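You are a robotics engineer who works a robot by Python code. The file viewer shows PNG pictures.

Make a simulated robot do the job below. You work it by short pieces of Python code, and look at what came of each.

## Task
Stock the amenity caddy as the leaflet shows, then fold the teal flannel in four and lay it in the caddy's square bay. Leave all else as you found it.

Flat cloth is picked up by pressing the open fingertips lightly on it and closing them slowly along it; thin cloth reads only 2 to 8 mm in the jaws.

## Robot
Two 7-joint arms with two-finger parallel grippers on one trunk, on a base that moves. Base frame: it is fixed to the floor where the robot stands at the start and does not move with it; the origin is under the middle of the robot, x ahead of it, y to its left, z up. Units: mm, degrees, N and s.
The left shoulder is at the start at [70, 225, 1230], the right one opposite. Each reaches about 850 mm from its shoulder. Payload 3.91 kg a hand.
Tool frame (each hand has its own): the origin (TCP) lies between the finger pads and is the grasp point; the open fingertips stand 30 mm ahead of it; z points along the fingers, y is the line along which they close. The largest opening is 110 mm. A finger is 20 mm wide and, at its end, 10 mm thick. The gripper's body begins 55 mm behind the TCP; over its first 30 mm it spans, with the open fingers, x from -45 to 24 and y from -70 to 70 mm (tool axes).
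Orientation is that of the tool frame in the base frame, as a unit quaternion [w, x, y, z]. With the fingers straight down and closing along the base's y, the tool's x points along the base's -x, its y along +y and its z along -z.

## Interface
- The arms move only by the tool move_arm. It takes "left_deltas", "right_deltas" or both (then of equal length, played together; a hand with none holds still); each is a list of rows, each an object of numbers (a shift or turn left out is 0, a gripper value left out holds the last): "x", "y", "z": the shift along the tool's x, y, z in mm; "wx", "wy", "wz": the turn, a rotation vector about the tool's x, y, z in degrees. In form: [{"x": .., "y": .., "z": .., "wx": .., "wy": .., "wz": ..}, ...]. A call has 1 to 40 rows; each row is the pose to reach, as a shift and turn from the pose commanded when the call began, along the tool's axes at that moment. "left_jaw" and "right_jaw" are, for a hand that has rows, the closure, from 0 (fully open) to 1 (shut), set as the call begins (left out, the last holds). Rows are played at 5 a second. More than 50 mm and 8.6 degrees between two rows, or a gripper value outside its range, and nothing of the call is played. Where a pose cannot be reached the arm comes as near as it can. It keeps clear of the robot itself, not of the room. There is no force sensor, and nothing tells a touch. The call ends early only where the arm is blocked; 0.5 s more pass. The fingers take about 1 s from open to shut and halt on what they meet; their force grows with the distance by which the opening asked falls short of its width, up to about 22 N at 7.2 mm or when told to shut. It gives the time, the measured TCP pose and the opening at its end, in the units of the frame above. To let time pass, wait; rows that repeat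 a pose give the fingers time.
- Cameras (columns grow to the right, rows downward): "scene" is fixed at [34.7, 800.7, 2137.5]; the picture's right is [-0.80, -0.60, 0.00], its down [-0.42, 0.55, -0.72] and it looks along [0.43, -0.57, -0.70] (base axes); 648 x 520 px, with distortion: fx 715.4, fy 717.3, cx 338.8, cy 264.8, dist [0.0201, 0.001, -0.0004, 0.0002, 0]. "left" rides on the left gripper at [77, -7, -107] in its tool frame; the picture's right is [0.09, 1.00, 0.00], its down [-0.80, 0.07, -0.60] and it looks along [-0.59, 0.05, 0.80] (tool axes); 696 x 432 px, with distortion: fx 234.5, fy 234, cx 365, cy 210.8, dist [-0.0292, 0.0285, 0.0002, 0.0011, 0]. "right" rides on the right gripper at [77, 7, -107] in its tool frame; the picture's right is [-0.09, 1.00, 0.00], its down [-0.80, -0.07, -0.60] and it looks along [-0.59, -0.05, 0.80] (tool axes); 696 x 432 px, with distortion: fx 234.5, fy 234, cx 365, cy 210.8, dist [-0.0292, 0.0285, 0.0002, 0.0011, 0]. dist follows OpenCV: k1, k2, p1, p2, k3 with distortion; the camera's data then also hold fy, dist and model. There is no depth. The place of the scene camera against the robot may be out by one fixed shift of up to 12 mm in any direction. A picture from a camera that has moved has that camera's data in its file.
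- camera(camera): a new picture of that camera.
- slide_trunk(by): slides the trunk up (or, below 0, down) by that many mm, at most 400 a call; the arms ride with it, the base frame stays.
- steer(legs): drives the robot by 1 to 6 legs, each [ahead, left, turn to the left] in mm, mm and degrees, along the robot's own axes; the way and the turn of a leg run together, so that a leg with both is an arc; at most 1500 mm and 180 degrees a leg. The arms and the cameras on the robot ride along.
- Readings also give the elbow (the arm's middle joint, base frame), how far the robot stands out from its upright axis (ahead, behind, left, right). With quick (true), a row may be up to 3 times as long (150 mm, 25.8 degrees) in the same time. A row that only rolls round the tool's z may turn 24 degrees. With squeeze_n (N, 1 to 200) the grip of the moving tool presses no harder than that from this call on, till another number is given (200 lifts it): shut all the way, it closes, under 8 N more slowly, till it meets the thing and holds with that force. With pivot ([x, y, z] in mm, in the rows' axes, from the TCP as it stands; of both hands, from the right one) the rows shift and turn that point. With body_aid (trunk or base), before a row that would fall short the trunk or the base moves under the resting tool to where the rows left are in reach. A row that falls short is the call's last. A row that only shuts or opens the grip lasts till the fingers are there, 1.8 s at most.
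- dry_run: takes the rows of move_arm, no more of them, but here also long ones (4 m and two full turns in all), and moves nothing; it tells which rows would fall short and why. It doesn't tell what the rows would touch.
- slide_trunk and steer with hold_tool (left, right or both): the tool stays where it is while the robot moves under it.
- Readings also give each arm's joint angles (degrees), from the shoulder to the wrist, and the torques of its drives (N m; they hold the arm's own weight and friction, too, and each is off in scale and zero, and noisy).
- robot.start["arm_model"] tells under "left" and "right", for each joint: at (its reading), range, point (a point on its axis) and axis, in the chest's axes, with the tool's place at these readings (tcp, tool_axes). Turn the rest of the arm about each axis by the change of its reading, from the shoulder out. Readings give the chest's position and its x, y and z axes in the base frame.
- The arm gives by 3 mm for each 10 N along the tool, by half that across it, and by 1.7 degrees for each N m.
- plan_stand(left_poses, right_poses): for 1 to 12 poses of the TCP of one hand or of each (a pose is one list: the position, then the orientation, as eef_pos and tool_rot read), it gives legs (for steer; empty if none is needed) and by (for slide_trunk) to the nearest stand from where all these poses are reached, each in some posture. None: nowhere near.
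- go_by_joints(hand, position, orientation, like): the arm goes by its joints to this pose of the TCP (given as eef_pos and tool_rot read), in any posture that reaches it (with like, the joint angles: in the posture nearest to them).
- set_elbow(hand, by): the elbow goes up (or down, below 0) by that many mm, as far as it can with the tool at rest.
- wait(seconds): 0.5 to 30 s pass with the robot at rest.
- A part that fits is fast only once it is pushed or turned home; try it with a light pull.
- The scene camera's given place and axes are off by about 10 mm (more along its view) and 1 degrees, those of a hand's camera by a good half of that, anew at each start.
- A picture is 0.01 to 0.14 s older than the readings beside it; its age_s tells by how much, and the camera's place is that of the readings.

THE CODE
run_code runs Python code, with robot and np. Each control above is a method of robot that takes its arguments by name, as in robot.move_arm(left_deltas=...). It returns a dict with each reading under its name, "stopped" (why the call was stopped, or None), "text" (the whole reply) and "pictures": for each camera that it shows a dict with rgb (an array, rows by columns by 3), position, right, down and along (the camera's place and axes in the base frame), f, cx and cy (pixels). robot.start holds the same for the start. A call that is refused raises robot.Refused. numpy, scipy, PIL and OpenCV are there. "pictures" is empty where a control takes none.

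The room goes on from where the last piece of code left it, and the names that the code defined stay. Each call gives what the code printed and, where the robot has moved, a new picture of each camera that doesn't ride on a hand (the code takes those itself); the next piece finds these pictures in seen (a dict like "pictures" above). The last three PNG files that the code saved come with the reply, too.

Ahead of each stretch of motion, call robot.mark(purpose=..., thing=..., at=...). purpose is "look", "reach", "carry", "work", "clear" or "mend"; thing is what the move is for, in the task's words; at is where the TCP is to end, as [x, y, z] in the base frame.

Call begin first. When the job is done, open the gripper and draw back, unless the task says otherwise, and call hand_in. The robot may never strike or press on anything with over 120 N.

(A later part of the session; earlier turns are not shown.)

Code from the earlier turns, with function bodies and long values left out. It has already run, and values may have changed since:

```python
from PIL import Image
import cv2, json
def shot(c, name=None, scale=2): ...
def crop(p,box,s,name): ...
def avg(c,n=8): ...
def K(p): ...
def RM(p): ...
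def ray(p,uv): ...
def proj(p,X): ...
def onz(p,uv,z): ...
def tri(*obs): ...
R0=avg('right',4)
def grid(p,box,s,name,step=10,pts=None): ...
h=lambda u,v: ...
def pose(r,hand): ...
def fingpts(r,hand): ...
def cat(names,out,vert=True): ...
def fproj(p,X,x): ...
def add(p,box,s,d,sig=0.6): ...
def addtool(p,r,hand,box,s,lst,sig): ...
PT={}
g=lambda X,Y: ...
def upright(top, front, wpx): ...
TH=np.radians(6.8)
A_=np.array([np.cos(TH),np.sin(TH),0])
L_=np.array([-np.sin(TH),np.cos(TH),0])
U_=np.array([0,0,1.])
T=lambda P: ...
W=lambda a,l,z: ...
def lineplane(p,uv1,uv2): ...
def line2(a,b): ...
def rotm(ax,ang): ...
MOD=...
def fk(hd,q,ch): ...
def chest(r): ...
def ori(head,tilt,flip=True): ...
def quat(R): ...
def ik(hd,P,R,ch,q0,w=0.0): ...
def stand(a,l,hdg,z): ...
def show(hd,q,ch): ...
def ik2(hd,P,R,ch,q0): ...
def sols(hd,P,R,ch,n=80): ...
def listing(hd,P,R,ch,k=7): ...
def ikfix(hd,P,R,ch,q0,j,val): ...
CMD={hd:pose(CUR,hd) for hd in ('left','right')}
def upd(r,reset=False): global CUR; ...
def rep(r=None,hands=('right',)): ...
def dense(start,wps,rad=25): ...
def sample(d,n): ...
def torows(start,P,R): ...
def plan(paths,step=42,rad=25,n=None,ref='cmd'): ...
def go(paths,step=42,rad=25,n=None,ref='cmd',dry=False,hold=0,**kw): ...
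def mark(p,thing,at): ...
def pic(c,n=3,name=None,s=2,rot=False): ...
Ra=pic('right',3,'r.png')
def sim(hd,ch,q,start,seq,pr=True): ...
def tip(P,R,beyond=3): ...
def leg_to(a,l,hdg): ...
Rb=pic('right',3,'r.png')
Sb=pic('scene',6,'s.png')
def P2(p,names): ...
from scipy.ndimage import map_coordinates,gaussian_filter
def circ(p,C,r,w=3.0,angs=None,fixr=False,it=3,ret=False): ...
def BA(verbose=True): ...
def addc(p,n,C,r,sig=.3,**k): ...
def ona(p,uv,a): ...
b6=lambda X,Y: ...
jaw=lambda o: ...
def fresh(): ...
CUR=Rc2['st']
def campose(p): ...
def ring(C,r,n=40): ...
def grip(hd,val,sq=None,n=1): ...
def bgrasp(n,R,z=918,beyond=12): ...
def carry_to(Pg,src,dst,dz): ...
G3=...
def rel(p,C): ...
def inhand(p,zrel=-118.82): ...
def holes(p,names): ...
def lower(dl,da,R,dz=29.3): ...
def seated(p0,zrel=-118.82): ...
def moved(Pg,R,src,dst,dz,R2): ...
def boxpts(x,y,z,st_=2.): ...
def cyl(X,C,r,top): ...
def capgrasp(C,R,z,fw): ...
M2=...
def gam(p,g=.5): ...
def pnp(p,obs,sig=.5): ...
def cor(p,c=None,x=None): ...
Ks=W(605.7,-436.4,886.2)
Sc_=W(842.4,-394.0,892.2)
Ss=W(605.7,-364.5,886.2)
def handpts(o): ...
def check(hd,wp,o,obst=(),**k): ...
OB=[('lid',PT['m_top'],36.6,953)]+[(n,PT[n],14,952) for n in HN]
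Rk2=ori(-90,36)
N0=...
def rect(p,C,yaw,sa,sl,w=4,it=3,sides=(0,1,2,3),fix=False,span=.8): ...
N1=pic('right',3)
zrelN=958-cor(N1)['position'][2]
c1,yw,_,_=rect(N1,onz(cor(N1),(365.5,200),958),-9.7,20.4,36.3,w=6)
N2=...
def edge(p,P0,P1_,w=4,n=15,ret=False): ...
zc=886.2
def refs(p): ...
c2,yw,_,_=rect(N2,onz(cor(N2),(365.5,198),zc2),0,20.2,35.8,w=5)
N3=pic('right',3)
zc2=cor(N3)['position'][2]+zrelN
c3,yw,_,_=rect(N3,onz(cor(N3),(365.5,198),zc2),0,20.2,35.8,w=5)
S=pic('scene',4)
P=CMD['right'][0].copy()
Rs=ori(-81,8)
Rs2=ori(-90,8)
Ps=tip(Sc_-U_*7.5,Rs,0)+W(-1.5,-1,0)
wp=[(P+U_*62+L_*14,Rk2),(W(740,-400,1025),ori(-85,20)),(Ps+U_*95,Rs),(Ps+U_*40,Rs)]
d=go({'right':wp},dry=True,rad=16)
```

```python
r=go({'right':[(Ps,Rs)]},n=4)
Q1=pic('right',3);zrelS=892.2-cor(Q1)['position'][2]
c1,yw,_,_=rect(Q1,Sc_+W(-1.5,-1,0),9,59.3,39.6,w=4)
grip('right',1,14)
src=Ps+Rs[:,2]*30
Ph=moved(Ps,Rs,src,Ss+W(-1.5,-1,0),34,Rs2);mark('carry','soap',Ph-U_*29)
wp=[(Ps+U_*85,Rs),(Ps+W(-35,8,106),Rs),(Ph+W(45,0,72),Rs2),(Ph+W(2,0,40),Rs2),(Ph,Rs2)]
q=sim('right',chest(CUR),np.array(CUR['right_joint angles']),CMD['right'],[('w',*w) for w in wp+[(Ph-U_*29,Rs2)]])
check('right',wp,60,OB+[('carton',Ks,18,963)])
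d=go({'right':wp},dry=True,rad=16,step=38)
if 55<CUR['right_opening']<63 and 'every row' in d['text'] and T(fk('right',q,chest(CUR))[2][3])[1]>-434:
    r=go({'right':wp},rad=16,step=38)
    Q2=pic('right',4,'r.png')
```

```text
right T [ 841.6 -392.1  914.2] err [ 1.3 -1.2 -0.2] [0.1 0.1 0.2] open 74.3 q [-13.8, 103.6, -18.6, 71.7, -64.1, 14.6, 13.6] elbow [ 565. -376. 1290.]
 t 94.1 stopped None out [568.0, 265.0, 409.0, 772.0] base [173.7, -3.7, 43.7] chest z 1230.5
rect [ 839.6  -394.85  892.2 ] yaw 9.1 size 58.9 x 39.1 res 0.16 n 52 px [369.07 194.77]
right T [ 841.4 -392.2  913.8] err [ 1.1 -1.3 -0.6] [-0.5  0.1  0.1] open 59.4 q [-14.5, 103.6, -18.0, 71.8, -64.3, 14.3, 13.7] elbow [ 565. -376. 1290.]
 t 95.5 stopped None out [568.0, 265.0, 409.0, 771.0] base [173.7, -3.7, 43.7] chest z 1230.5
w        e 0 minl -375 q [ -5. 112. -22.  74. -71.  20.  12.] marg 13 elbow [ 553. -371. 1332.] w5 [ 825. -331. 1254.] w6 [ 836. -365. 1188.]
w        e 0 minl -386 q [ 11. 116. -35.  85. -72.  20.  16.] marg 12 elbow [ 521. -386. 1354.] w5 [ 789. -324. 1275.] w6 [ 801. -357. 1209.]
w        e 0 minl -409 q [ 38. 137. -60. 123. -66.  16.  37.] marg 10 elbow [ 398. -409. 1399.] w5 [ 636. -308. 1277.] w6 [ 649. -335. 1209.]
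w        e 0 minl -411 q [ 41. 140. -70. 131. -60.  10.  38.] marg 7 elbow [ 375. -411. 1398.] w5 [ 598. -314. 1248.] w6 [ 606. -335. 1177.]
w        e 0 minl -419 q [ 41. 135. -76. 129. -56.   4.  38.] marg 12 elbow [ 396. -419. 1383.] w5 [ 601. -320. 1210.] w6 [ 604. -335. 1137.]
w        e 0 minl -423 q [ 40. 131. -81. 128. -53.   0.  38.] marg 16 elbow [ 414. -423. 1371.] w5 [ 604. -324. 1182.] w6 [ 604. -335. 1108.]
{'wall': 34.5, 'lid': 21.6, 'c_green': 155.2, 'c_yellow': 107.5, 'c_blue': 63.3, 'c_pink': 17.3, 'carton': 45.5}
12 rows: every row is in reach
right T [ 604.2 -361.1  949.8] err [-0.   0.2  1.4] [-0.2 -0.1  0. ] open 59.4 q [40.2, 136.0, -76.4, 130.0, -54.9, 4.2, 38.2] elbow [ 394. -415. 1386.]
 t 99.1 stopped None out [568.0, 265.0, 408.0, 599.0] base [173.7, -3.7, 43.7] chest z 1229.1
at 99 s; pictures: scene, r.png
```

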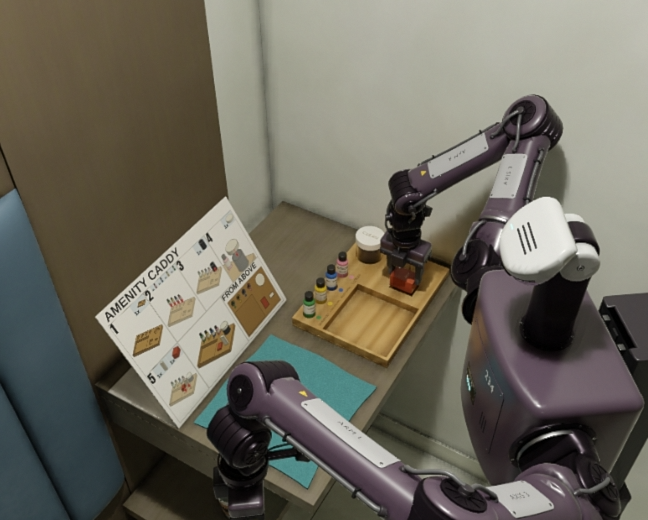

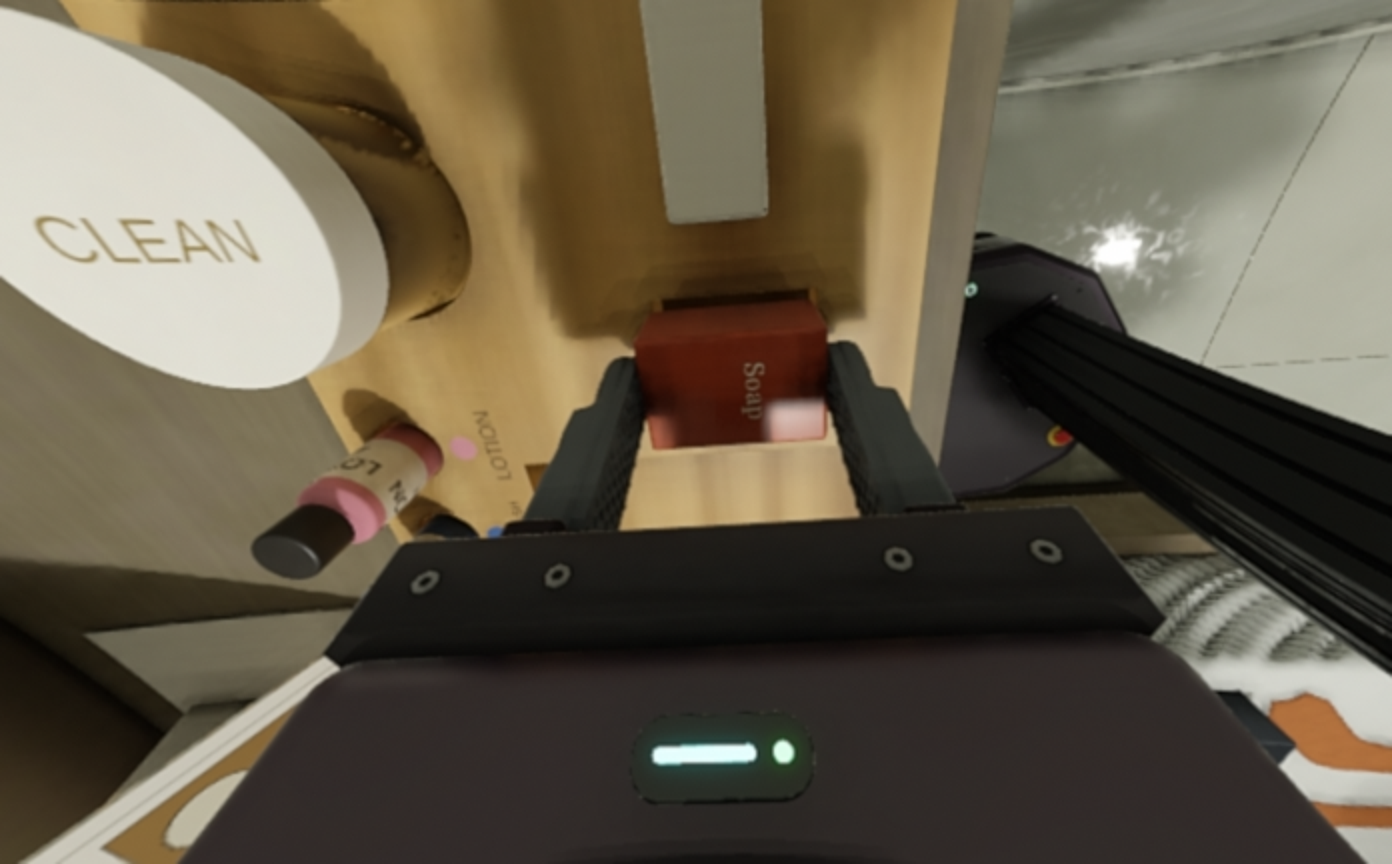

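```python
zs=cor(Q2)['position'][2]+zrelS
c2,yw,sa,sl=rect(gam(Q2),onz(cor(Q2),(366.5,195),zs),0,59,39.3,w=3);print(zs,rel(Q2,c2))
print('slot right edge',edge(gam(Q2),W(580,-386.5,zc),W(630,-386.5,zc),w=2.5),'bay right edge',edge(Q2,W(575,-316,zc),W(630,-316,zc),w=2),'near edge',edge(Q2,W(533.5,-420,zc),W(533.5,-370,zc)))
print('soap bottom edge',edge(gam(Q2),np.array([*W(582,T(c2)[1]-19.8,0)[:2],zs-31.6]),np.array([*W(625,T(c2)[1]-19.8,0)[:2],zs-31.6]),w=2.5))
print('dot',T(circ(Q2,PT['c_pdot'],6,w=4)[0]),T(PT['c_pdot']))
cs=T(c2);pts=[W(cs[0]+i*29.6,cs[1]+j*19.8,zs-k) for i in(-1,1) for j in(-1,1) for k in(0,31.6)]
grid(gam(Q2),(300,130,440,240),11,'a.png',10,proj(cor(Q2),pts))
```

```text
rect [ 605.82 -364.76  927.42] yaw -1.1 size 59.2 x 39.1 res 0.18 n 39 px [365.68 195.72]
927.4208167169413 [   6.52   62.84 -136.65]
slot right edge [ 605.  -386.2] bay right edge [ 602.5  -316.85] near edge [ 533.65 -395.04]
soap bottom edge [ 603.5  -384.85]
dot [ 731.5  -327.    886.18] [ 732.77 -326.71  886.18]
at 99 s; pictures: a.png
```

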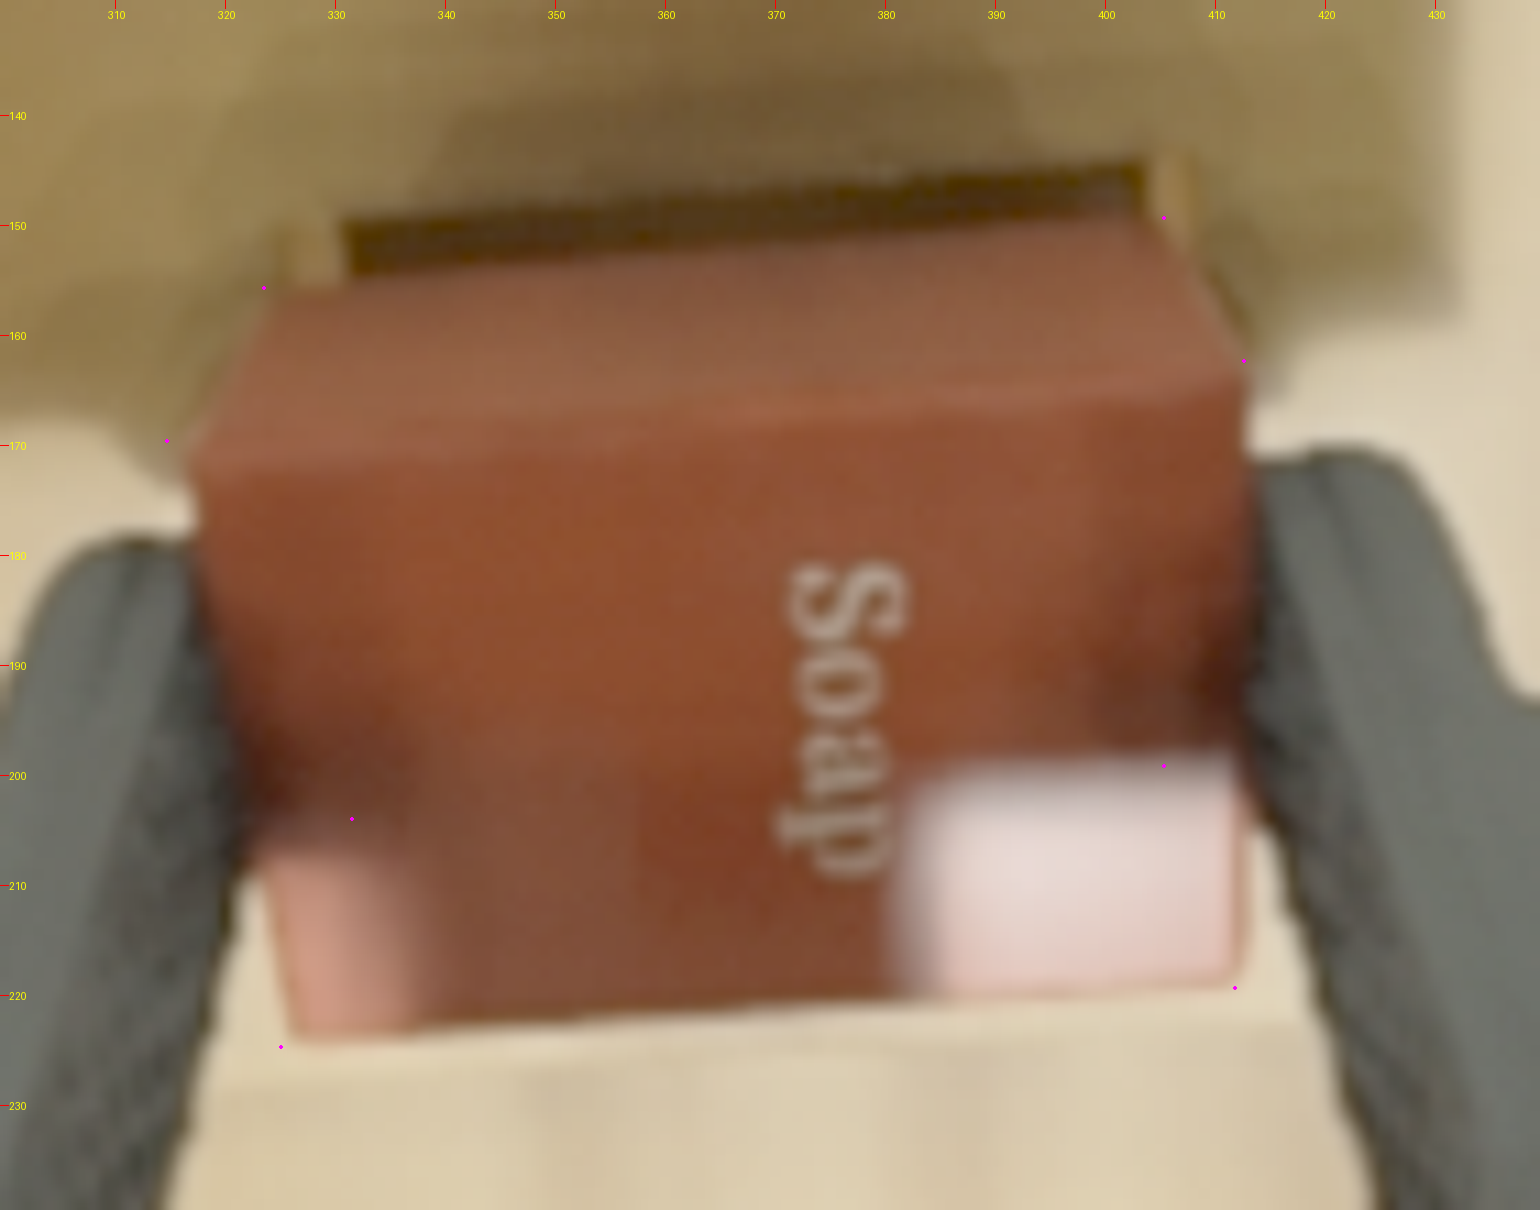

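```python
P=CMD['right'][0]+W(-.7,-.1,0)
r=go({'right':[(P-U_*3,Rs2),(P-U_*29.7,Rs2)]},n=6,rad=2)
Q3=pic('right',3);zs=cor(Q3)['position'][2]+zrelS
c3,yw,sa,sl=rect(gam(Q3),onz(cor(Q3),(366.5,195),zs),0,59,39.3,w=3);print(zs,rel(Q3,c3))
grid(gam(Q3),(280,110,460,250),6,'a.png',10)
```

```text
right T [ 605.  -361.4  918.9] err [1.5 0.1 0.2] [-0.2  0.1  0. ] open 59.4 q [39.3, 131.8, -80.6, 127.9, -51.4, 0.4, 38.0] elbow [ 412. -417. 1374.]
 t 100.6 stopped None out [568.0, 265.0, 409.0, 600.0] base [173.7, -3.7, 43.7] chest z 1229.1
rect [ 604.68 -365.32  897.82] yaw 0.3 size 58.7 x 38.9 res 0.18 n 47 px [366.08 195.59]
897.8171155912578 [   6.15   62.89 -136.65]
at 101 s; pictures: scene, a.png
```

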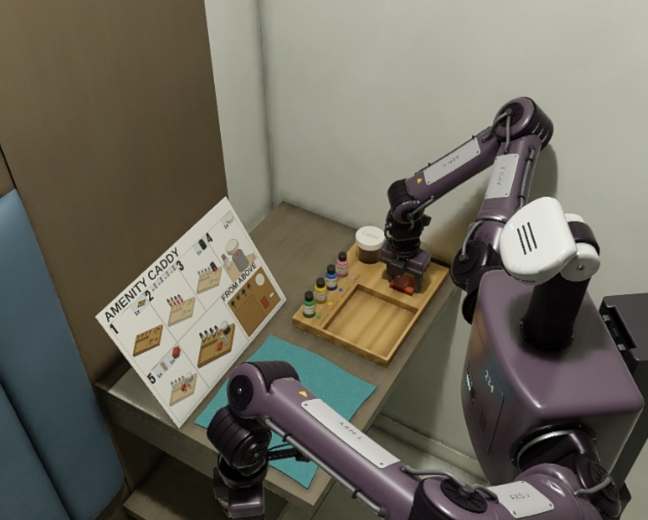

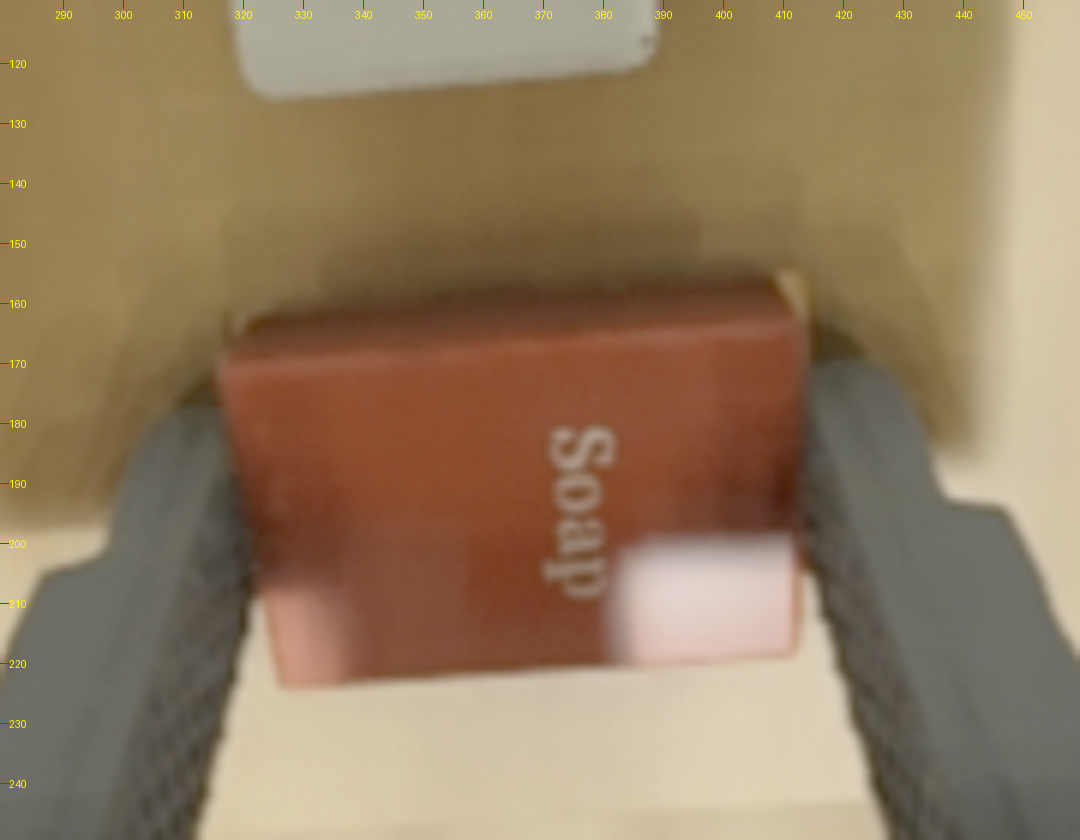

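```python
def teal(p):
    hsv=cv2.cvtColor(p['rgb'],cv2.COLOR_RGB2HSV).astype(int);return (hsv[...,0]>78)&(hsv[...,0]<100)&(hsv[...,1]>70)&(hsv[...,2]>22)
def topview(p,z,box=(480,880,-360,260),s=2,name=None,marks=()):
    a=np.arange(box[1],box[0],-1/s);l=np.arange(box[3],box[2],-1/s);Lg,Ag=np.meshgrid(l,a)
    X=Ag[...,None]*A_+Lg[...,None]*L_+z*U_;pc=cor(p);pc=dict(pc);pc.pop('_R',None)
    uv=fproj(pc,X.reshape(-1,3),np.zeros(6)).reshape(*Ag.shape,2).astype(np.float32)
    uv[((X-pc['position'])@pc['along'])<.35*np.linalg.norm(X-pc['position'],axis=2)]=-99
    im=cv2.remap(p['rgb'],uv[...,0],uv[...,1],cv2.INTER_CUBIC)
    from PIL import ImageDraw
    im=Image.fromarray(im);d=ImageDraw.Draw(im)
    for v in range(int(np.ceil(box[0]/20))*20,box[1],20): y=(box[1]-v)*s;d.line([0,y,10,y],fill='red');d.text((12,y-5),str(v),fill='yellow')
    for v in range(int(np.ceil(box[2]/20))*20,box[3],20): x=(box[3]-v)*s;d.line([x,0,x,10],fill='red');d.text((x-10,12),str(v),fill='yellow')
    for m in marks: x=(box[3]-m[1])*s;y=(box[1]-m[0])*s;d.ellipse([x-2,y-2,x+2,y+2],fill='magenta')
    if name: im.save(name)
    return im
topview(Rb,863.4,(490,860,-140,240),3,'a.png');topview(G3,863.4,(490,860,-140,240),3,'b.png')
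grid(M2,(0,120,130,432),4,'c.png',20)
```

```text
at 101 s; pictures: a.png, b.png, c.png
```

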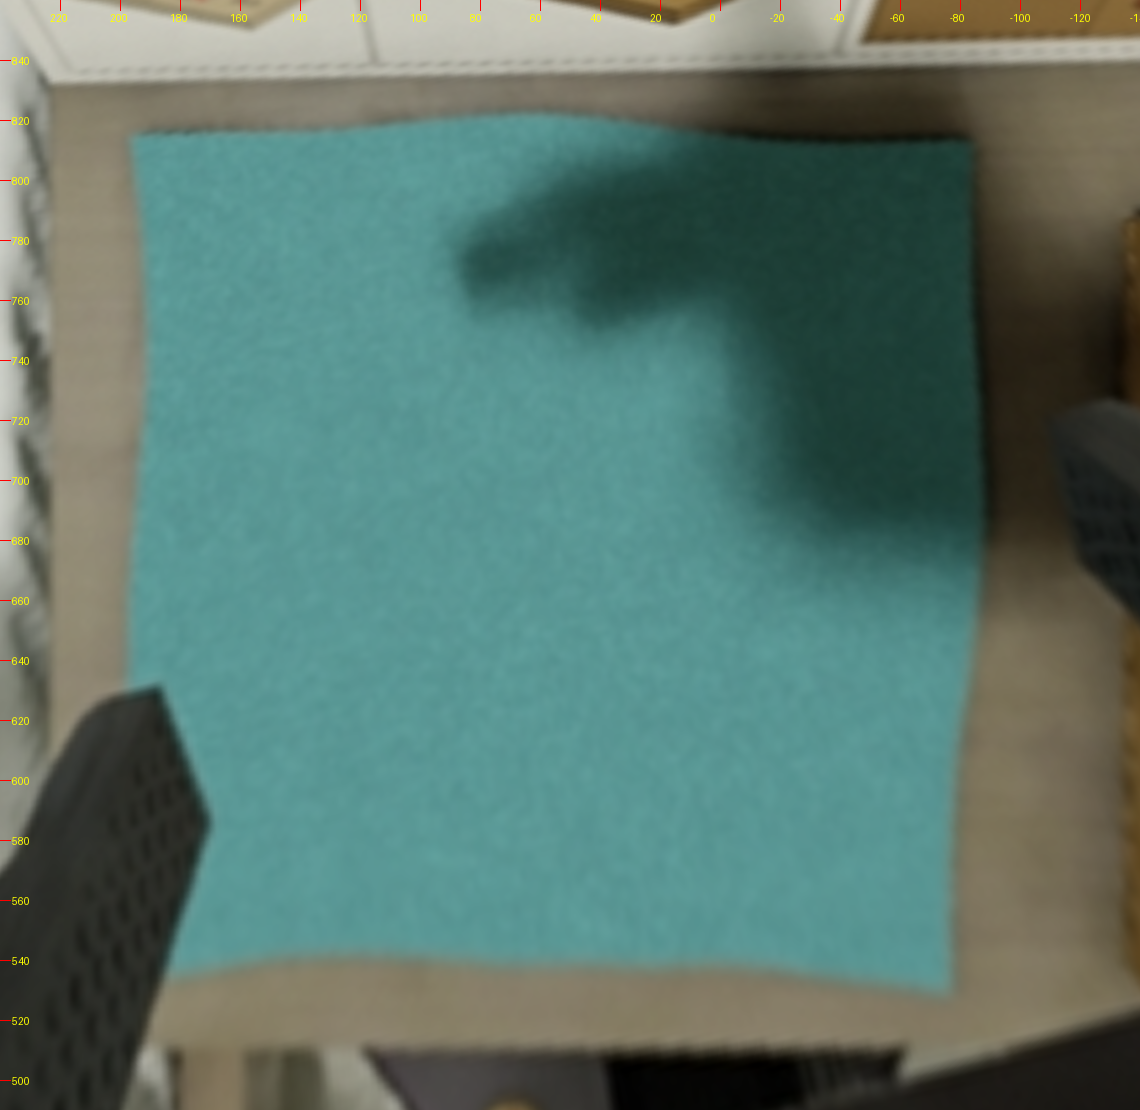

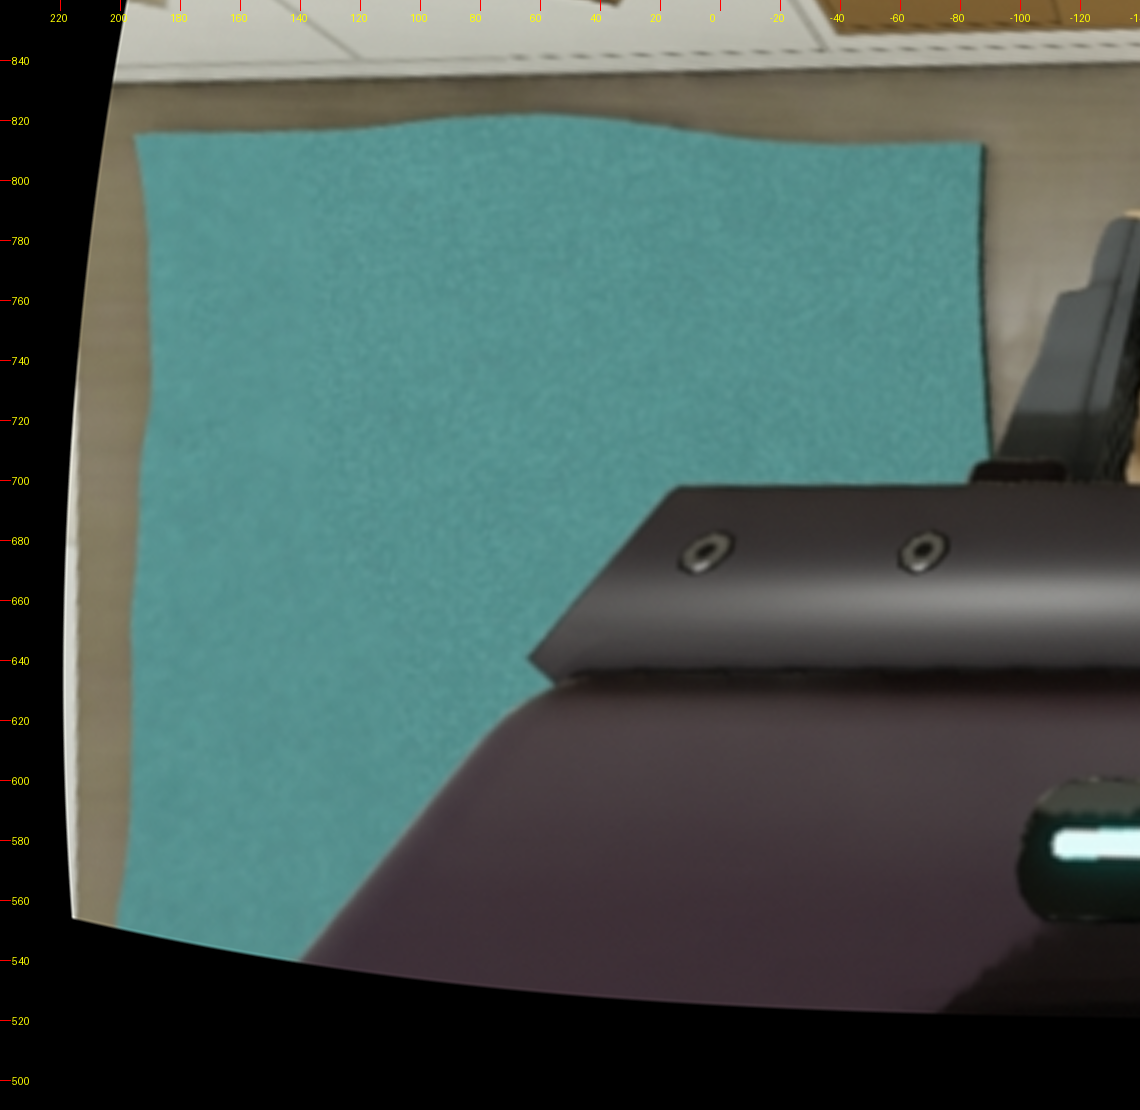

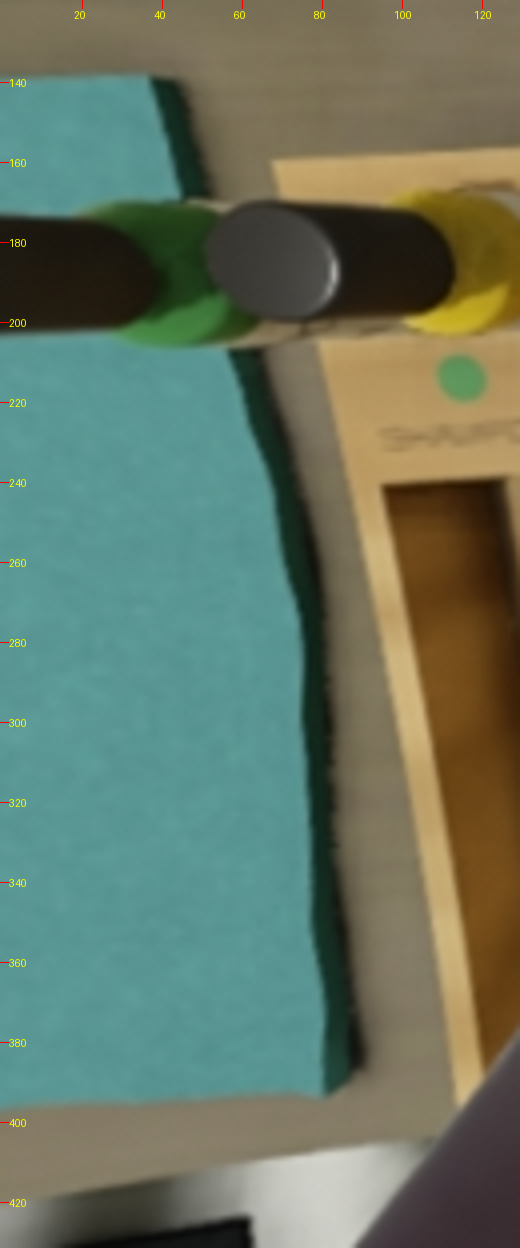

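```python
def vert(xh):
    "fingers down, tool x (camera side) toward table heading xh"
    return ori(xh,0)
def lean(R,head,t):
    "hand body leans toward table heading by t degrees"
    hh=np.radians(head)+TH;f=np.array([np.cos(hh),np.sin(hh),0]);return rotm(np.cross(U_,f),np.radians(t))@R
def TP(a,l,z,R): return (W(a,l,z)-R[:,2]*30,R)
def flan_seq():
    R=vert(180);s=[]
    s.append(('hov1',TP(783,-55,940,R),TP(560,-47,940,R)))
    s.append(('pin1',TP(783,-55,861,R),TP(560,-47,861,R)))
    s.append(('mid1',TP(783,40,985,lean(R,90,15)),TP(560,48,985,lean(R,90,15))))
    s.append(('end1',TP(783,140,890,lean(R,90,40)),TP(560,148,890,lean(R,90,40))))
    s.append(('rel1',TP(783,175,930,lean(R,90,35)),TP(560,183,930,lean(R,90,35))))
    Rr=lean(vert(270),270,4);Rl_=lean(vert(90),90,16)
    s.append(('rot',TP(740,90,950,vert(225)),TP(600,205,950,lean(vert(135),90,20))))
    s.append(('hov2',TP(675,68,930,Rr),TP(675,172,930,Rl_)))
    s.append(('pin2',TP(675,68,862,Rr),TP(675,172,862,Rl_)))
    s.append(('lift',TP(675,68,1030,Rr),TP(675,172,1030,Rl_)))
    s.append(('bay',TP(690,-282,1030,lean(Rr,180,10)),TP(690,-178,1030,lean(Rl_,180,10))))
    s.append(('lay1',TP(630,-282,965,lean(Rr,180,20)),TP(630,-178,965,lean(Rl_,180,20))))
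    s.append(('lay2',TP(572,-282,892,lean(Rr,180,30)),TP(572,-178,892,lean(Rl_,180,30))))
    return s
def segdist(A,B):
    f=lambda P:np.vstack([np.linspace(P[i],P[i+1],8) for i in range(len(P)-1)])
    return np.linalg.norm(f(A)[:,None]-f(B)[None],axis=2).min()
def sim2(ch,qr,ql,sr,sl,seq,pr=True):
    tot=0
    for nm,tr,tl in seq:
        out=[];Pr,Rr=sample(dense(sr,[tr]),10);Pl_,Rl_=sample(dense(sl,[tl]),10);er=el=0;emin=0;dm=1e9
        for i in range(10):
            qr,e=ik('right',Pr[i],Rr[i],ch,qr);er=max(er,e);ql,e=ik('left',Pl_[i],Rl_[i],ch,ql);el=max(el,e)
            a=fk('right',qr,ch);b=fk('left',ql,ch);emin=min(emin,T(a[2][3])[1]);dm=min(dm,segdist(a[2][[1,3,4,5,6]],b[2][[1,3,4,5,6]]))
        sr,sl=tr,tl
        if pr:print(f'{nm:5s} eR {er:.0f} eL {el:.0f} elb {emin:.0f} gap {dm:.0f} qR {qr.round()} qL {ql.round()} wL {T(b[2][4]).round()} eL {T(b[2][3]).round()}')
    return qr,ql
for sd_ in [(172,-24,37,1230),(225,-24,25,1230),(235,-24,20,1180)]:
    ch=stand(*sd_);print(sd_)
    qr=np.array(CUR['right_joint angles']);ql=np.array(CUR['left_joint angles'])
    sim2(ch,qr,ql,fk('right',qr,ch)[:2],fk('left',ql,ch)[:2],flan_seq())
```

```text
(172, -24, 37, 1230)
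hov1  eR 0 eL 38 elb -428 gap 229 qR [-55. 120.  42.  96. -72.  15. 158.] qL [ 88. -22. -89.  78. -83.  -2. 153.] wL [ 530.    9. 1232.] eL [ 383.  254. 1225.]
pin1  eR 0 eL 39 elb -282 gap 228 qR [-65. 122.  39.  93. -60.  12. 159.] qL [ 71. -22. -89.  72. -83. -19. 144.] wL [ 546.   19. 1148.] eL [ 372.  245. 1144.]
mid1  eR 13 eL 35 elb -260 gap 182 qR [-62. 146.  49.  80. -83.  23. 164.] qL [ 92.  -7. -85.  82. -83.  11. 143.] wL [ 548.  116. 1271.] eL [ 358.  327. 1246.]
end1  eR 162 eL 0 elb -147 gap 187 qR [-65. 146.  54.  89. -83.  13. 171.] qL [ 75.  15. -88.  76. -69.  23. 115.] wL [ 547.  313. 1129.] eL [ 281.  413. 1157.]
rel1  eR 162 eL 0 elb -144 gap 255 qR [-65. 146.  59.  87. -83.  14. 171.] qL [ 82.  17. -87.  78. -74.  24. 116.] wL [ 547.  326. 1182.] eL [ 278.  424. 1189.]
rot   eR 150 eL 0 elb -170 gap 210 qR [-63. 141.  52.  91. -69.  20. 131.] qL [ 95.   6. -99.  70. -74.  26.  75.] wL [ 584.  277. 1230.] eL [ 320.  384. 1257.]
hov2  eR 0 eL 0 elb -217 gap 158 qR [-58. 133.  47. 111. -61.  13.  97.] qL [  99.  -19. -119.   42.  -64.   44.   31.] wL [ 648.  205. 1206.] eL [ 377.  272. 1265.]
pin2  eR 0 eL 0 elb -216 gap 158 qR [-65. 137.  41. 107. -51.   8.  97.] qL [  90.  -21. -125.   36.  -59.   42.   31.] wL [ 649.  206. 1139.] eL [ 381.  260. 1222.]
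lift  eR 0 eL 0 elb -232 gap 147 qR [-43. 134.  47. 112. -68.  26.  97.] qL [ 110.  -20. -119.   41.  -71.   54.   29.] wL [ 645.  194. 1298.] eL [ 368.  259. 1319.]
bay   eR 0 eL 373 elb -433 gap 149 qR [ 50. 133. -55. 126. -67.  19.  44.] qL [ 133.  -22. -108.   80.  -25.   47.   97.] wL [ 518.   19. 1325.] eL [ 327.  213. 1411.]
lay1  eR 1 eL 248 elb -450 gap 259 qR [ 74. 145. -83. 143. -60.  -3.  36.] qL [100. -22. -97.  76. -70.  13.  61.] wL [ 541.   19. 1241.] eL [ 379.  251. 1278.]
lay2  eR 21 eL 173 elb -454 gap 173 qR [-65. 136. -71. 143.  83. -27.  26.] qL [ 16. -22. -78.  86. -12. -77. -37.] wL [ 425.  -54. 1051.] eL [230. 139. 971.]
(225, -24, 25, 1230)
hov1  eR 0 eL 4 elb -480 gap 194 qR [-65. 134.  55.  98. -71.  15. 164.] qL [ 97. -17. -95.  89. -83.   8. 171.] wL [ 552.  -48. 1234.] eL [ 486.  228. 1266.]
pin1  eR 0 eL 2 elb -297 gap 190 qR [-65. 143.  37.  97. -51.  16. 171.] qL [  89.  -19. -103.   85.  -77.   -0.  169.] wL [ 560.  -47. 1156.] eL [ 488.  222. 1220.]
mid1  eR 56 eL 0 elb -255 gap 190 qR [-65. 146.  64.  94. -79.  16. 171.] qL [ 95.  14. -87. 109. -78.  11. 162.] wL [ 547.  120. 1270.] eL [ 432.  381. 1258.]
end1  eR 206 eL 0 elb -239 gap 207 qR [-65. 146.  54. 101. -62.  10. 171.] qL [ 76.  43. -93. 105. -57.  20. 127.] wL [ 545.  319. 1126.] eL [ 311.  477. 1174.]
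rel1  eR 206 eL 0 elb -239 gap 303 qR [-65. 146.  60.  99. -63.  11. 171.] qL [ 83.  46. -91. 107. -64.  22. 129.] wL [ 543.  332. 1180.] eL [ 303.  485. 1203.]
rot   eR 198 eL 0 elb -238 gap 251 qR [-65. 146.  59. 101. -62.  16. 137.] qL [ 96.  35. -98. 101. -71.  19.  89.] wL [ 583.  288. 1229.] eL [ 355.  457. 1255.]
hov2  eR 37 eL 0 elb -238 gap 174 qR [-65. 146.  58. 112. -60.  12. 101.] qL [  99.   16. -107.   82.  -65.   23.   44.] wL [ 654.  231. 1214.] eL [ 424.  389. 1274.]
pin2  eR 34 eL 0 elb -240 gap 174 qR [-65. 146.  45. 114. -44.   6. 100.] qL [  93.   14. -111.   78.  -60.   19.   42.] wL [ 659.  235. 1147.] eL [ 432.  383. 1238.]
lift  eR 32 eL 0 elb -240 gap 161 qR [-61. 146.  72. 109. -77.  22.  99.] qL [ 109.   16. -103.   82.  -74.   31.   45.] wL [ 647.  224. 1311.] eL [ 412.  385. 1325.]
bay   eR 0 eL 84 elb -481 gap 161 qR [ 48. 119. -40. 132. -75.  16.  51.] qL [ 127.  -22. -122.   74.  -43.   50.   83.] wL [ 629.   -1. 1278.] eL [ 443.  186. 1388.]
lay1  eR 23 eL 140 elb -500 gap 199 qR [103. 127. -94. 143. -83.  -5.  39.] qL [ 96. -22. -96.  85. -64.  -8.  78.] wL [ 552.  -73. 1225.] eL [ 487.  203. 1260.]
lay2  eR 50 eL 25 elb -494 gap 190 qR [  73.  146. -124.  143.  -20.  -12.   -3.] qL [ 60. -20. -91.  92. -74. -55.  67.] wL [ 497.  -83. 1134.] eL [ 455.  197. 1092.]
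(235, -24, 20, 1180)
hov1  eR 0 eL 22 elb -498 gap 169 qR [-53. 146.  46.  98. -65.  27. 168.] qL [106. -11. -93.  93. -83.  18. 171.] wL [ 561.  -45. 1231.] eL [ 508.  234. 1258.]
pin1  eR 0 eL 22 elb -286 gap 170 qR [-64. 146.  46.  96. -59.  19. 169.] qL [ 91. -11. -96.  92. -83.   3. 171.] wL [ 571.  -41. 1154.] eL [ 518.  238. 1184.]
mid1  eR 76 eL 14 elb -277 gap 178 qR [-65. 146.  73.  96. -83.  16. 170.] qL [ 98.  21. -80. 116. -83.  16. 169.] wL [ 540.  120. 1268.] eL [ 456.  389. 1225.]
end1  eR 231 eL 0 elb -274 gap 211 qR [-65. 146.  71. 104. -83.  11. 171.] qL [ 76.  54. -84. 116. -62.  20. 133.] wL [ 542.  320. 1125.] eL [ 314.  492. 1136.]
rel1  eR 232 eL 0 elb -274 gap 323 qR [-65. 146.  76. 102. -83.  12. 171.] qL [ 83.  56. -82. 117. -70.  24. 134.] wL [ 539.  331. 1179.] eL [ 307.  497. 1161.]
rot   eR 227 eL 0 elb -275 gap 265 qR [-65. 146.  68. 103. -66.  17. 136.] qL [ 96.  45. -88. 109. -80.  20.  92.] wL [ 581.  288. 1229.] eL [ 364.  472. 1204.]
hov2  eR 54 eL 0 elb -275 gap 190 qR [-65. 146.  68. 113. -65.  15. 100.] qL [ 99.  27. -96.  91. -76.  20.  46.] wL [ 657.  235. 1214.] eL [ 435.  415. 1222.]
pin2  eR 40 eL 0 elb -276 gap 190 qR [-65. 146.  55. 115. -51.   9.  99.] qL [  92.   26. -100.   89.  -70.   14.   44.] wL [ 662.  240. 1147.] eL [ 440.  414. 1190.]
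lift  eR 39 eL 0 elb -276 gap 184 qR [-64. 146.  85. 108. -83.  23.  96.] qL [111.  25. -95.  88. -83.  31.  46.] wL [ 647.  225. 1311.] eL [ 426.  403. 1280.]
bay   eR 15 eL 9 elb -489 gap 161 qR [ 34. 114. -16. 130. -82.  23.  52.] qL [122. -22. -99.  71. -57.  28.  84.] wL [ 602.  -90. 1293.] eL [ 480.  167. 1322.]
lay1  eR 27 eL 8 elb -512 gap 161 qR [ 84. 116. -68. 143. -83.   8.  48.] qL [116. -21. -97.  91. -58.   3.  94.] wL [ 529.  -96. 1230.] eL [ 493.  179. 1298.]
lay2  eR 68 eL 0 elb -512 gap 154 qR [ 119.  146. -110.  143.  -83.  -11.   14.] qL [ 85. -22. -94. 100. -77. -36.  93.] wL [ 476. -103. 1148.] eL [ 517.  180. 1156.]
at 101 s; pictures: none, as the robot has not moved
```

```python
def seqA(te=28):
    Rr=vert(270);Rl_=vert(90);s=[]
    for nm,a,z,t in [('pin1',778,861,0),('up',745,940,5),('mid',675,985,14),('dn',610,945,24),('end',585,885,te),('rel',530,905,te),('out',530,960,te)]:
        s.append((nm,TP(a,-56,z,lean(Rr,180,t)),TP(a,167,z,lean(Rl_,180,t))))
    return s
def track(hd,q,ch0,ch1,s0,s1,n=10):
    P,R=sample(dense(s0,[s1]),n);er=0;emin=0;mg=999;lo,hi=MOD[hd]['rng'].T
    for i in range(n):
        u=(i+1)/n;ch=stand(*(np.array(ch0)*(1-u)+np.array(ch1)*u))
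        q,e=ik(hd,P[i],R[i],ch,q);er=max(er,e);emin=min(emin,T(fk(hd,q,ch)[2][3])[1]);mg=min(mg,np.minimum(q-lo,hi-q).min())
    return q,er,emin,mg
c0=(172,-24,37,1230);qr0=np.array(CUR['right_joint angles']);ql0=np.array(CUR['left_joint angles'])
hovR=TP(770,-56,950,vert(270));hovL=TP(770,167,950,vert(90))
sr=fk('right',qr0,stand(*c0))[:2];upR=(sr[0]+W(10,60,90),sr[1])
q1,*x=track('right',qr0,c0,c0,sr,upR);q1,*x2=track('right',q1,c0,c0,upR,hovR);print(x,x2,q1.round())
for a in (140,170,200):
  for hg in (8,15,22):
    for z in (1180,1250):
        c1=(a,-24,hg,z);qr,er,em,mg=track('right',q1,c0,c1,hovR,hovR);ch=stand(*c1)
        ql,el,_,mgl=track('left',ql0,c1,c1,fk('left',ql0,ch)[:2],hovL);s=(hovR,hovL);ER=[er];EL=[el];EM=[em]
        for nm,tr,tl in seqA():
            qr,e,m,g=track('right',qr,c1,c1,s[0],tr,5);ER.append(e);EM.append(m);ql,e,_,g2=track('left',ql,c1,c1,s[1],tl,5);EL.append(e);s=(tr,tl)
        print(c1,'R',np.round(ER),'L',np.round(EL),'elb',round(min(EM)),qr.round(),ql.round())
```

```text
[np.float64(0.2698357021725387), np.float64(-422.19152580827364), np.float64(8.114245545811428)] [np.float64(0.2478879908648583), np.float64(-416.7116197639825), np.float64(1.0)] [-43. 125.  26. 101. -64.  21.  73.]
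(140, -24, 8, 1180) R [74. 94. 90. 52. 18. 28. 31. 30.] L [0. 0. 0. 0. 0. 0. 0. 0.] elb -357 [-65. 146.  80. 140. -83.  -9. 112.] [ 128.   44. -118.  140.  -67.  -11.   84.]
(140, -24, 8, 1250) R [ 86. 120. 114.  65.  28.  51.  50.  47.] L [0. 3. 0. 0. 0. 0. 0. 0.] elb -359 [-65. 146.  63. 139. -67. -21. 107.] [ 104.   47. -110.  136.  -71.  -28.   78.]
(140, -24, 15, 1180) R [37. 55. 51. 15.  0.  8. 16. 15.] L [23. 29. 25.  0.  0.  0.  0.  0.] elb -335 [-58. 146.  74. 143. -83.  -6. 121.] [ 117.   38. -107.  133.  -70.  -12.   79.]
(140, -24, 15, 1250) R [47. 80. 75. 27.  4. 31. 34. 33.] L [21. 71. 89.  0.  0.  0.  0.  0.] elb -318 [-65. 146.  62. 142. -74. -21. 119.] [ 115.   33. -121.  131.  -58.  -22.   78.]
(140, -24, 22, 1180) R [ 2. 19. 15.  0.  0.  0. 14. 22.] L [27. 33. 29.  0.  0.  0.  0.  0.] elb -329 [-53. 146.  68. 143. -83.  -0. 127.] [ 128.   26. -117.  129.  -56.   -7.   79.]
(140, -24, 22, 1250) R [11. 43. 38.  0.  0. 13. 21. 20.] L [27. 39. 35.  0.  0.  0.  0.  0.] elb -311 [-65. 146.  60. 143. -80. -20. 128.] [ 118.   22. -123.  126.  -51.  -18.   76.]
(170, -24, 8, 1180) R [62. 82. 77. 42. 14. 32. 37. 37.] L [0. 0. 0. 0. 0. 0. 0. 7.] elb -357 [-65. 146.  82. 143. -83.  -7. 116.] [110.  49. -97. 143. -83. -12.  86.]
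(170, -24, 8, 1250) R [ 73. 107. 101.  54.  28.  53.  54.  53.] L [0. 0. 0. 0. 0. 0. 0. 0.] elb -359 [-65. 146.  64. 143. -68. -21. 111.] [ 128.   35. -135.  143.  -53.  -25.   88.]
(170, -24, 15, 1180) R [25. 43. 39.  6.  0. 14. 30. 29.] L [0. 0. 0. 0. 0. 0. 0. 0.] elb -336 [-59. 146.  77. 143. -83.  -1. 122.] [ 131.   36. -119.  140.  -61.   -9.   86.]
(170, -24, 15, 1250) R [36. 69. 64. 18.  7. 35. 42. 40.] L [0. 3. 0. 0. 0. 0. 0. 0.] elb -321 [-65. 146.  63. 143. -74. -18. 120.] [ 104.   39. -110.  136.  -70.  -28.   79.]
(170, -24, 22, 1180) R [ 0.  7.  3.  0.  0.  0. 35. 40.] L [10. 15. 12.  0.  0.  0.  0.  0.] elb -330 [-54. 146.  71. 143. -83.   5. 127.] [ 128.   28. -116.  135.  -58.   -8.   82.]
(170, -24, 22, 1250) R [ 0. 33. 28.  0.  0. 20. 35. 35.] L [10. 21. 17.  0.  0.  0.  0.  0.] elb -311 [-65. 146.  62. 143. -79. -14. 128.] [ 117.   25. -122.  132.  -54.  -21.   79.]
(200, -24, 8, 1180) R [50. 69. 66. 32. 17. 36. 50. 50.] L [ 0.  0.  0.  0.  0.  0. 20. 30.] elb -357 [-65. 146.  84. 143. -83.  -1. 116.] [113.  46. -99. 143. -83.  -7.  89.]
(200, -24, 8, 1250) R [62. 95. 90. 45. 31. 56. 62. 60.] L [ 0.  0.  0.  0.  0.  0.  0. 16.] elb -359 [-65. 146.  65. 143. -68. -16. 111.] [  94.   48. -101.  143.  -83.  -30.   87.]
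(200, -24, 15, 1180) R [14. 32. 28.  0.  0. 22. 49. 49.] L [0. 0. 0. 0. 0. 0. 0. 8.] elb -339 [-61. 146.  80. 143. -83.   4. 122.] [108.  41. -94. 143. -83. -12.  87.]
(200, -24, 15, 1250) R [25. 57. 52. 10. 12. 41. 55. 54.] L [0. 0. 0. 0. 0. 0. 0. 0.] elb -323 [-65. 146.  64. 143. -73. -13. 120.] [ 123.   30. -128.  143.  -55.  -25.   89.]
(200, -24, 22, 1180) R [ 0.  0.  0.  0.  2. 22. 56. 59.] L [0. 0. 0. 0. 0. 0. 0. 0.] elb -330 [-56. 146.  74. 143. -83.   9. 128.] [ 133.   28. -118.  141.  -56.   -8.   87.]
(200, -24, 22, 1250) R [ 0. 22. 17.  0.  0. 29. 53. 55.] L [0. 4. 0. 0. 0. 0. 0. 0.] elb -308 [-65. 146.  63. 143. -77. -10. 128.] [ 116.   27. -120.  137.  -58.  -24.   82.]
at 101 s; pictures: none, as the robot has not moved
```

```python
ch=stand(*c0)
cands=[]
for v in (-60,-75,-90,-105,-120):
    q,e=ikfix('right',*hovR,ch,[90,30,v,100,-70,0,60],2,v);print(v,round(e),show('right',q,ch));cands.append(q)
q1=cands[3]
for a in (140,170,200):
  for hg in (5,12,19):
    for z in (1230,):
        c1=(a,-24,hg,z);qr,er,em,mg=track('right',q1,c0,c1,hovR,hovR);ch=stand(*c1)
        ql,el,_,mgl=track('left',ql0,c1,c1,fk('left',ql0,ch)[:2],hovL);s=(hovR,hovL);ER=[er];EL=[el];EM=[em]
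        for nm,tr,tl in seqA():
            qr,e,m,g=track('right',qr,c1,c1,s[0],tr,5);ER.append(e);EM.append(m);ql,e,_,g2=track('left',ql,c1,c1,s[1],tl,5);EL.append(e);s=(tr,tl)
        print(c1,'R',np.round(ER),'L',np.round(EL),'elb',round(min(EM)),qr.round(),ql.round())
ch=stand(*c0);qu=track('right',qr0,c0,c0,sr,upR)[0]
for qq in (cands[2],cands[3]):
  for u in np.linspace(0,1,7):
    p,R,pts,ax=fk('right',qu*(1-u)+qq*u,ch);print(T(p).round(),T(R[:,2]),T(pts[3]).round())
```

```text
-60 43 q [ 63.  78. -60. 104. -83.  -4.  61.] marg 1 elbow [ 592. -352. 1204.] w5 [ 745. -112. 1225.] w6 [ 748.  -96. 1152.]
-75 36 q [ 76.  77. -75. 103. -83.  -2.  62.] marg 1 elbow [ 600. -342. 1216.] w5 [ 750.  -99. 1228.] w6 [ 753.  -87. 1154.]
-90 27 q [ 90.  74. -90. 101. -83.   0.  63.] marg 1 elbow [ 609. -331. 1231.] w5 [ 755.  -85. 1232.] w6 [ 759.  -77. 1157.]
-105 15 q [ 103.   71. -105.   99.  -83.    4.   65.] marg 1 elbow [ 617. -316. 1252.] w5 [ 759.  -68. 1237.] w6 [ 765.  -66. 1163.]
-120 0 q [ 115.   66. -120.   97.  -82.    9.   66.] marg 2 elbow [ 622. -300. 1280.] w5 [ 759.  -51. 1244.] w6 [ 770.  -56. 1170.]
(140, -24, 5, 1230) R [0. 0. 0. 0. 0. 0. 0. 0.] L [0. 0. 0. 0. 0. 0. 0. 0.] elb -333 [ 109.   19. -107.  133.  -83.  -18.  118.] [ 129.   42. -133.  141.  -57.  -20.   85.]
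(140, -24, 12, 1230) R [0. 0. 0. 0. 0. 0. 0. 0.] L [  4.  19.  18. 103. 171. 186. 232. 248.] elb -333 [ 113.   24. -111.  138.  -83.  -17.  125.] [  83.  -22. -146.    3.  -83.   57.   17.]
(140, -24, 19, 1230) R [0. 0. 0. 0. 0. 0. 0. 6.] L [19. 29. 25.  0.  0.  0.  0.  0.] elb -335 [ 116.   29. -115.  143.  -83.  -16.  131.] [ 109.   32. -110.  129.  -65.  -20.   74.]
(170, -24, 5, 1230) R [0. 0. 0. 0. 0. 0. 0. 0.] L [0. 0. 0. 0. 0. 0. 0. 8.] elb -333 [ 112.   15. -108.  137.  -83.  -16.  127.] [ 97.  52. -98. 143. -83. -26.  85.]
(170, -24, 12, 1230) R [0. 0. 0. 0. 0. 0. 0. 0.] L [0. 0. 0. 0. 0. 0. 0. 0.] elb -335 [ 115.   19. -111.  143.  -83.  -15.  135.] [ 129.   33. -130.  141.  -54.  -19.   87.]
(170, -24, 19, 1230) R [ 0.  0.  0.  0.  0.  0.  0. 20.] L [ 2. 11.  7.  0.  0.  0.  0.  0.] elb -337 [ 117.   20. -115.  143.  -83.  -11.  139.] [ 108.   34. -109.  134.  -68.  -22.   79.]
(200, -24, 5, 1230) R [0. 0. 0. 0. 0. 0. 0. 0.] L [ 0.  0.  0.  0.  0.  0. 10. 31.] elb -335 [ 115.    9. -107.  141.  -83.  -14.  136.] [ 101.   49. -102.  143.  -83.  -22.   89.]
(200, -24, 12, 1230) R [ 0.  0.  0.  0.  0.  0.  0. 12.] L [0. 0. 0. 0. 0. 0. 0. 9.] elb -337 [ 117.   10. -110.  143.  -83.  -10.  143.] [ 97.  44. -98. 143. -83. -25.  87.]
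(200, -24, 19, 1230) R [ 0.  0.  0.  0.  0.  0. 11. 31.] L [0. 0. 0. 0. 0. 0. 0. 0.] elb -339 [ 118.   11. -113.  143.  -83.   -6.  149.] [ 129.   25. -127.  142.  -51.  -19.   88.]
[ 610. -305. 1012.] [ 0.01 -0.14 -0.99] [ 391. -415. 1393.]
[ 638. -277.  987.] [ 0.01 -0.03 -1.  ] [ 419. -436. 1343.]
[ 665. -242.  966.] [ 0.    0.06 -1.  ] [ 454. -441. 1298.]
[ 693. -199.  952.] [-0.    0.12 -0.99] [ 494. -431. 1261.]
[ 719. -152.  947.] [-0.01  0.15 -0.99] [ 535. -407. 1236.]
[ 745. -104.  952.] [ 0.01  0.14 -0.99] [ 575. -373. 1226.]
[770. -56. 969.] [ 0.06  0.11 -0.99] [ 609. -331. 1231.]
[ 610. -305. 1012.] [ 0.01 -0.14 -0.99] [ 391. -415. 1393.]
[ 634. -274.  981.] [-0.01  0.   -1.  ] [ 418. -439. 1336.]
[ 658. -233.  956.] [-0.04  0.11 -0.99] [ 456. -443. 1286.]
[ 683. -186.  940.] [-0.06  0.16 -0.98] [ 500. -429. 1249.]
[ 709. -137.  937.] [-0.07  0.17 -0.98] [ 545. -400. 1230.]
[738. -92. 947.] [-0.05  0.13 -0.99] [ 586. -361. 1231.]
[771. -54. 973.] [ 0.03  0.06 -1.  ] [ 617. -316. 1252.]
at 101 s; pictures: none, as the robot has not moved
```

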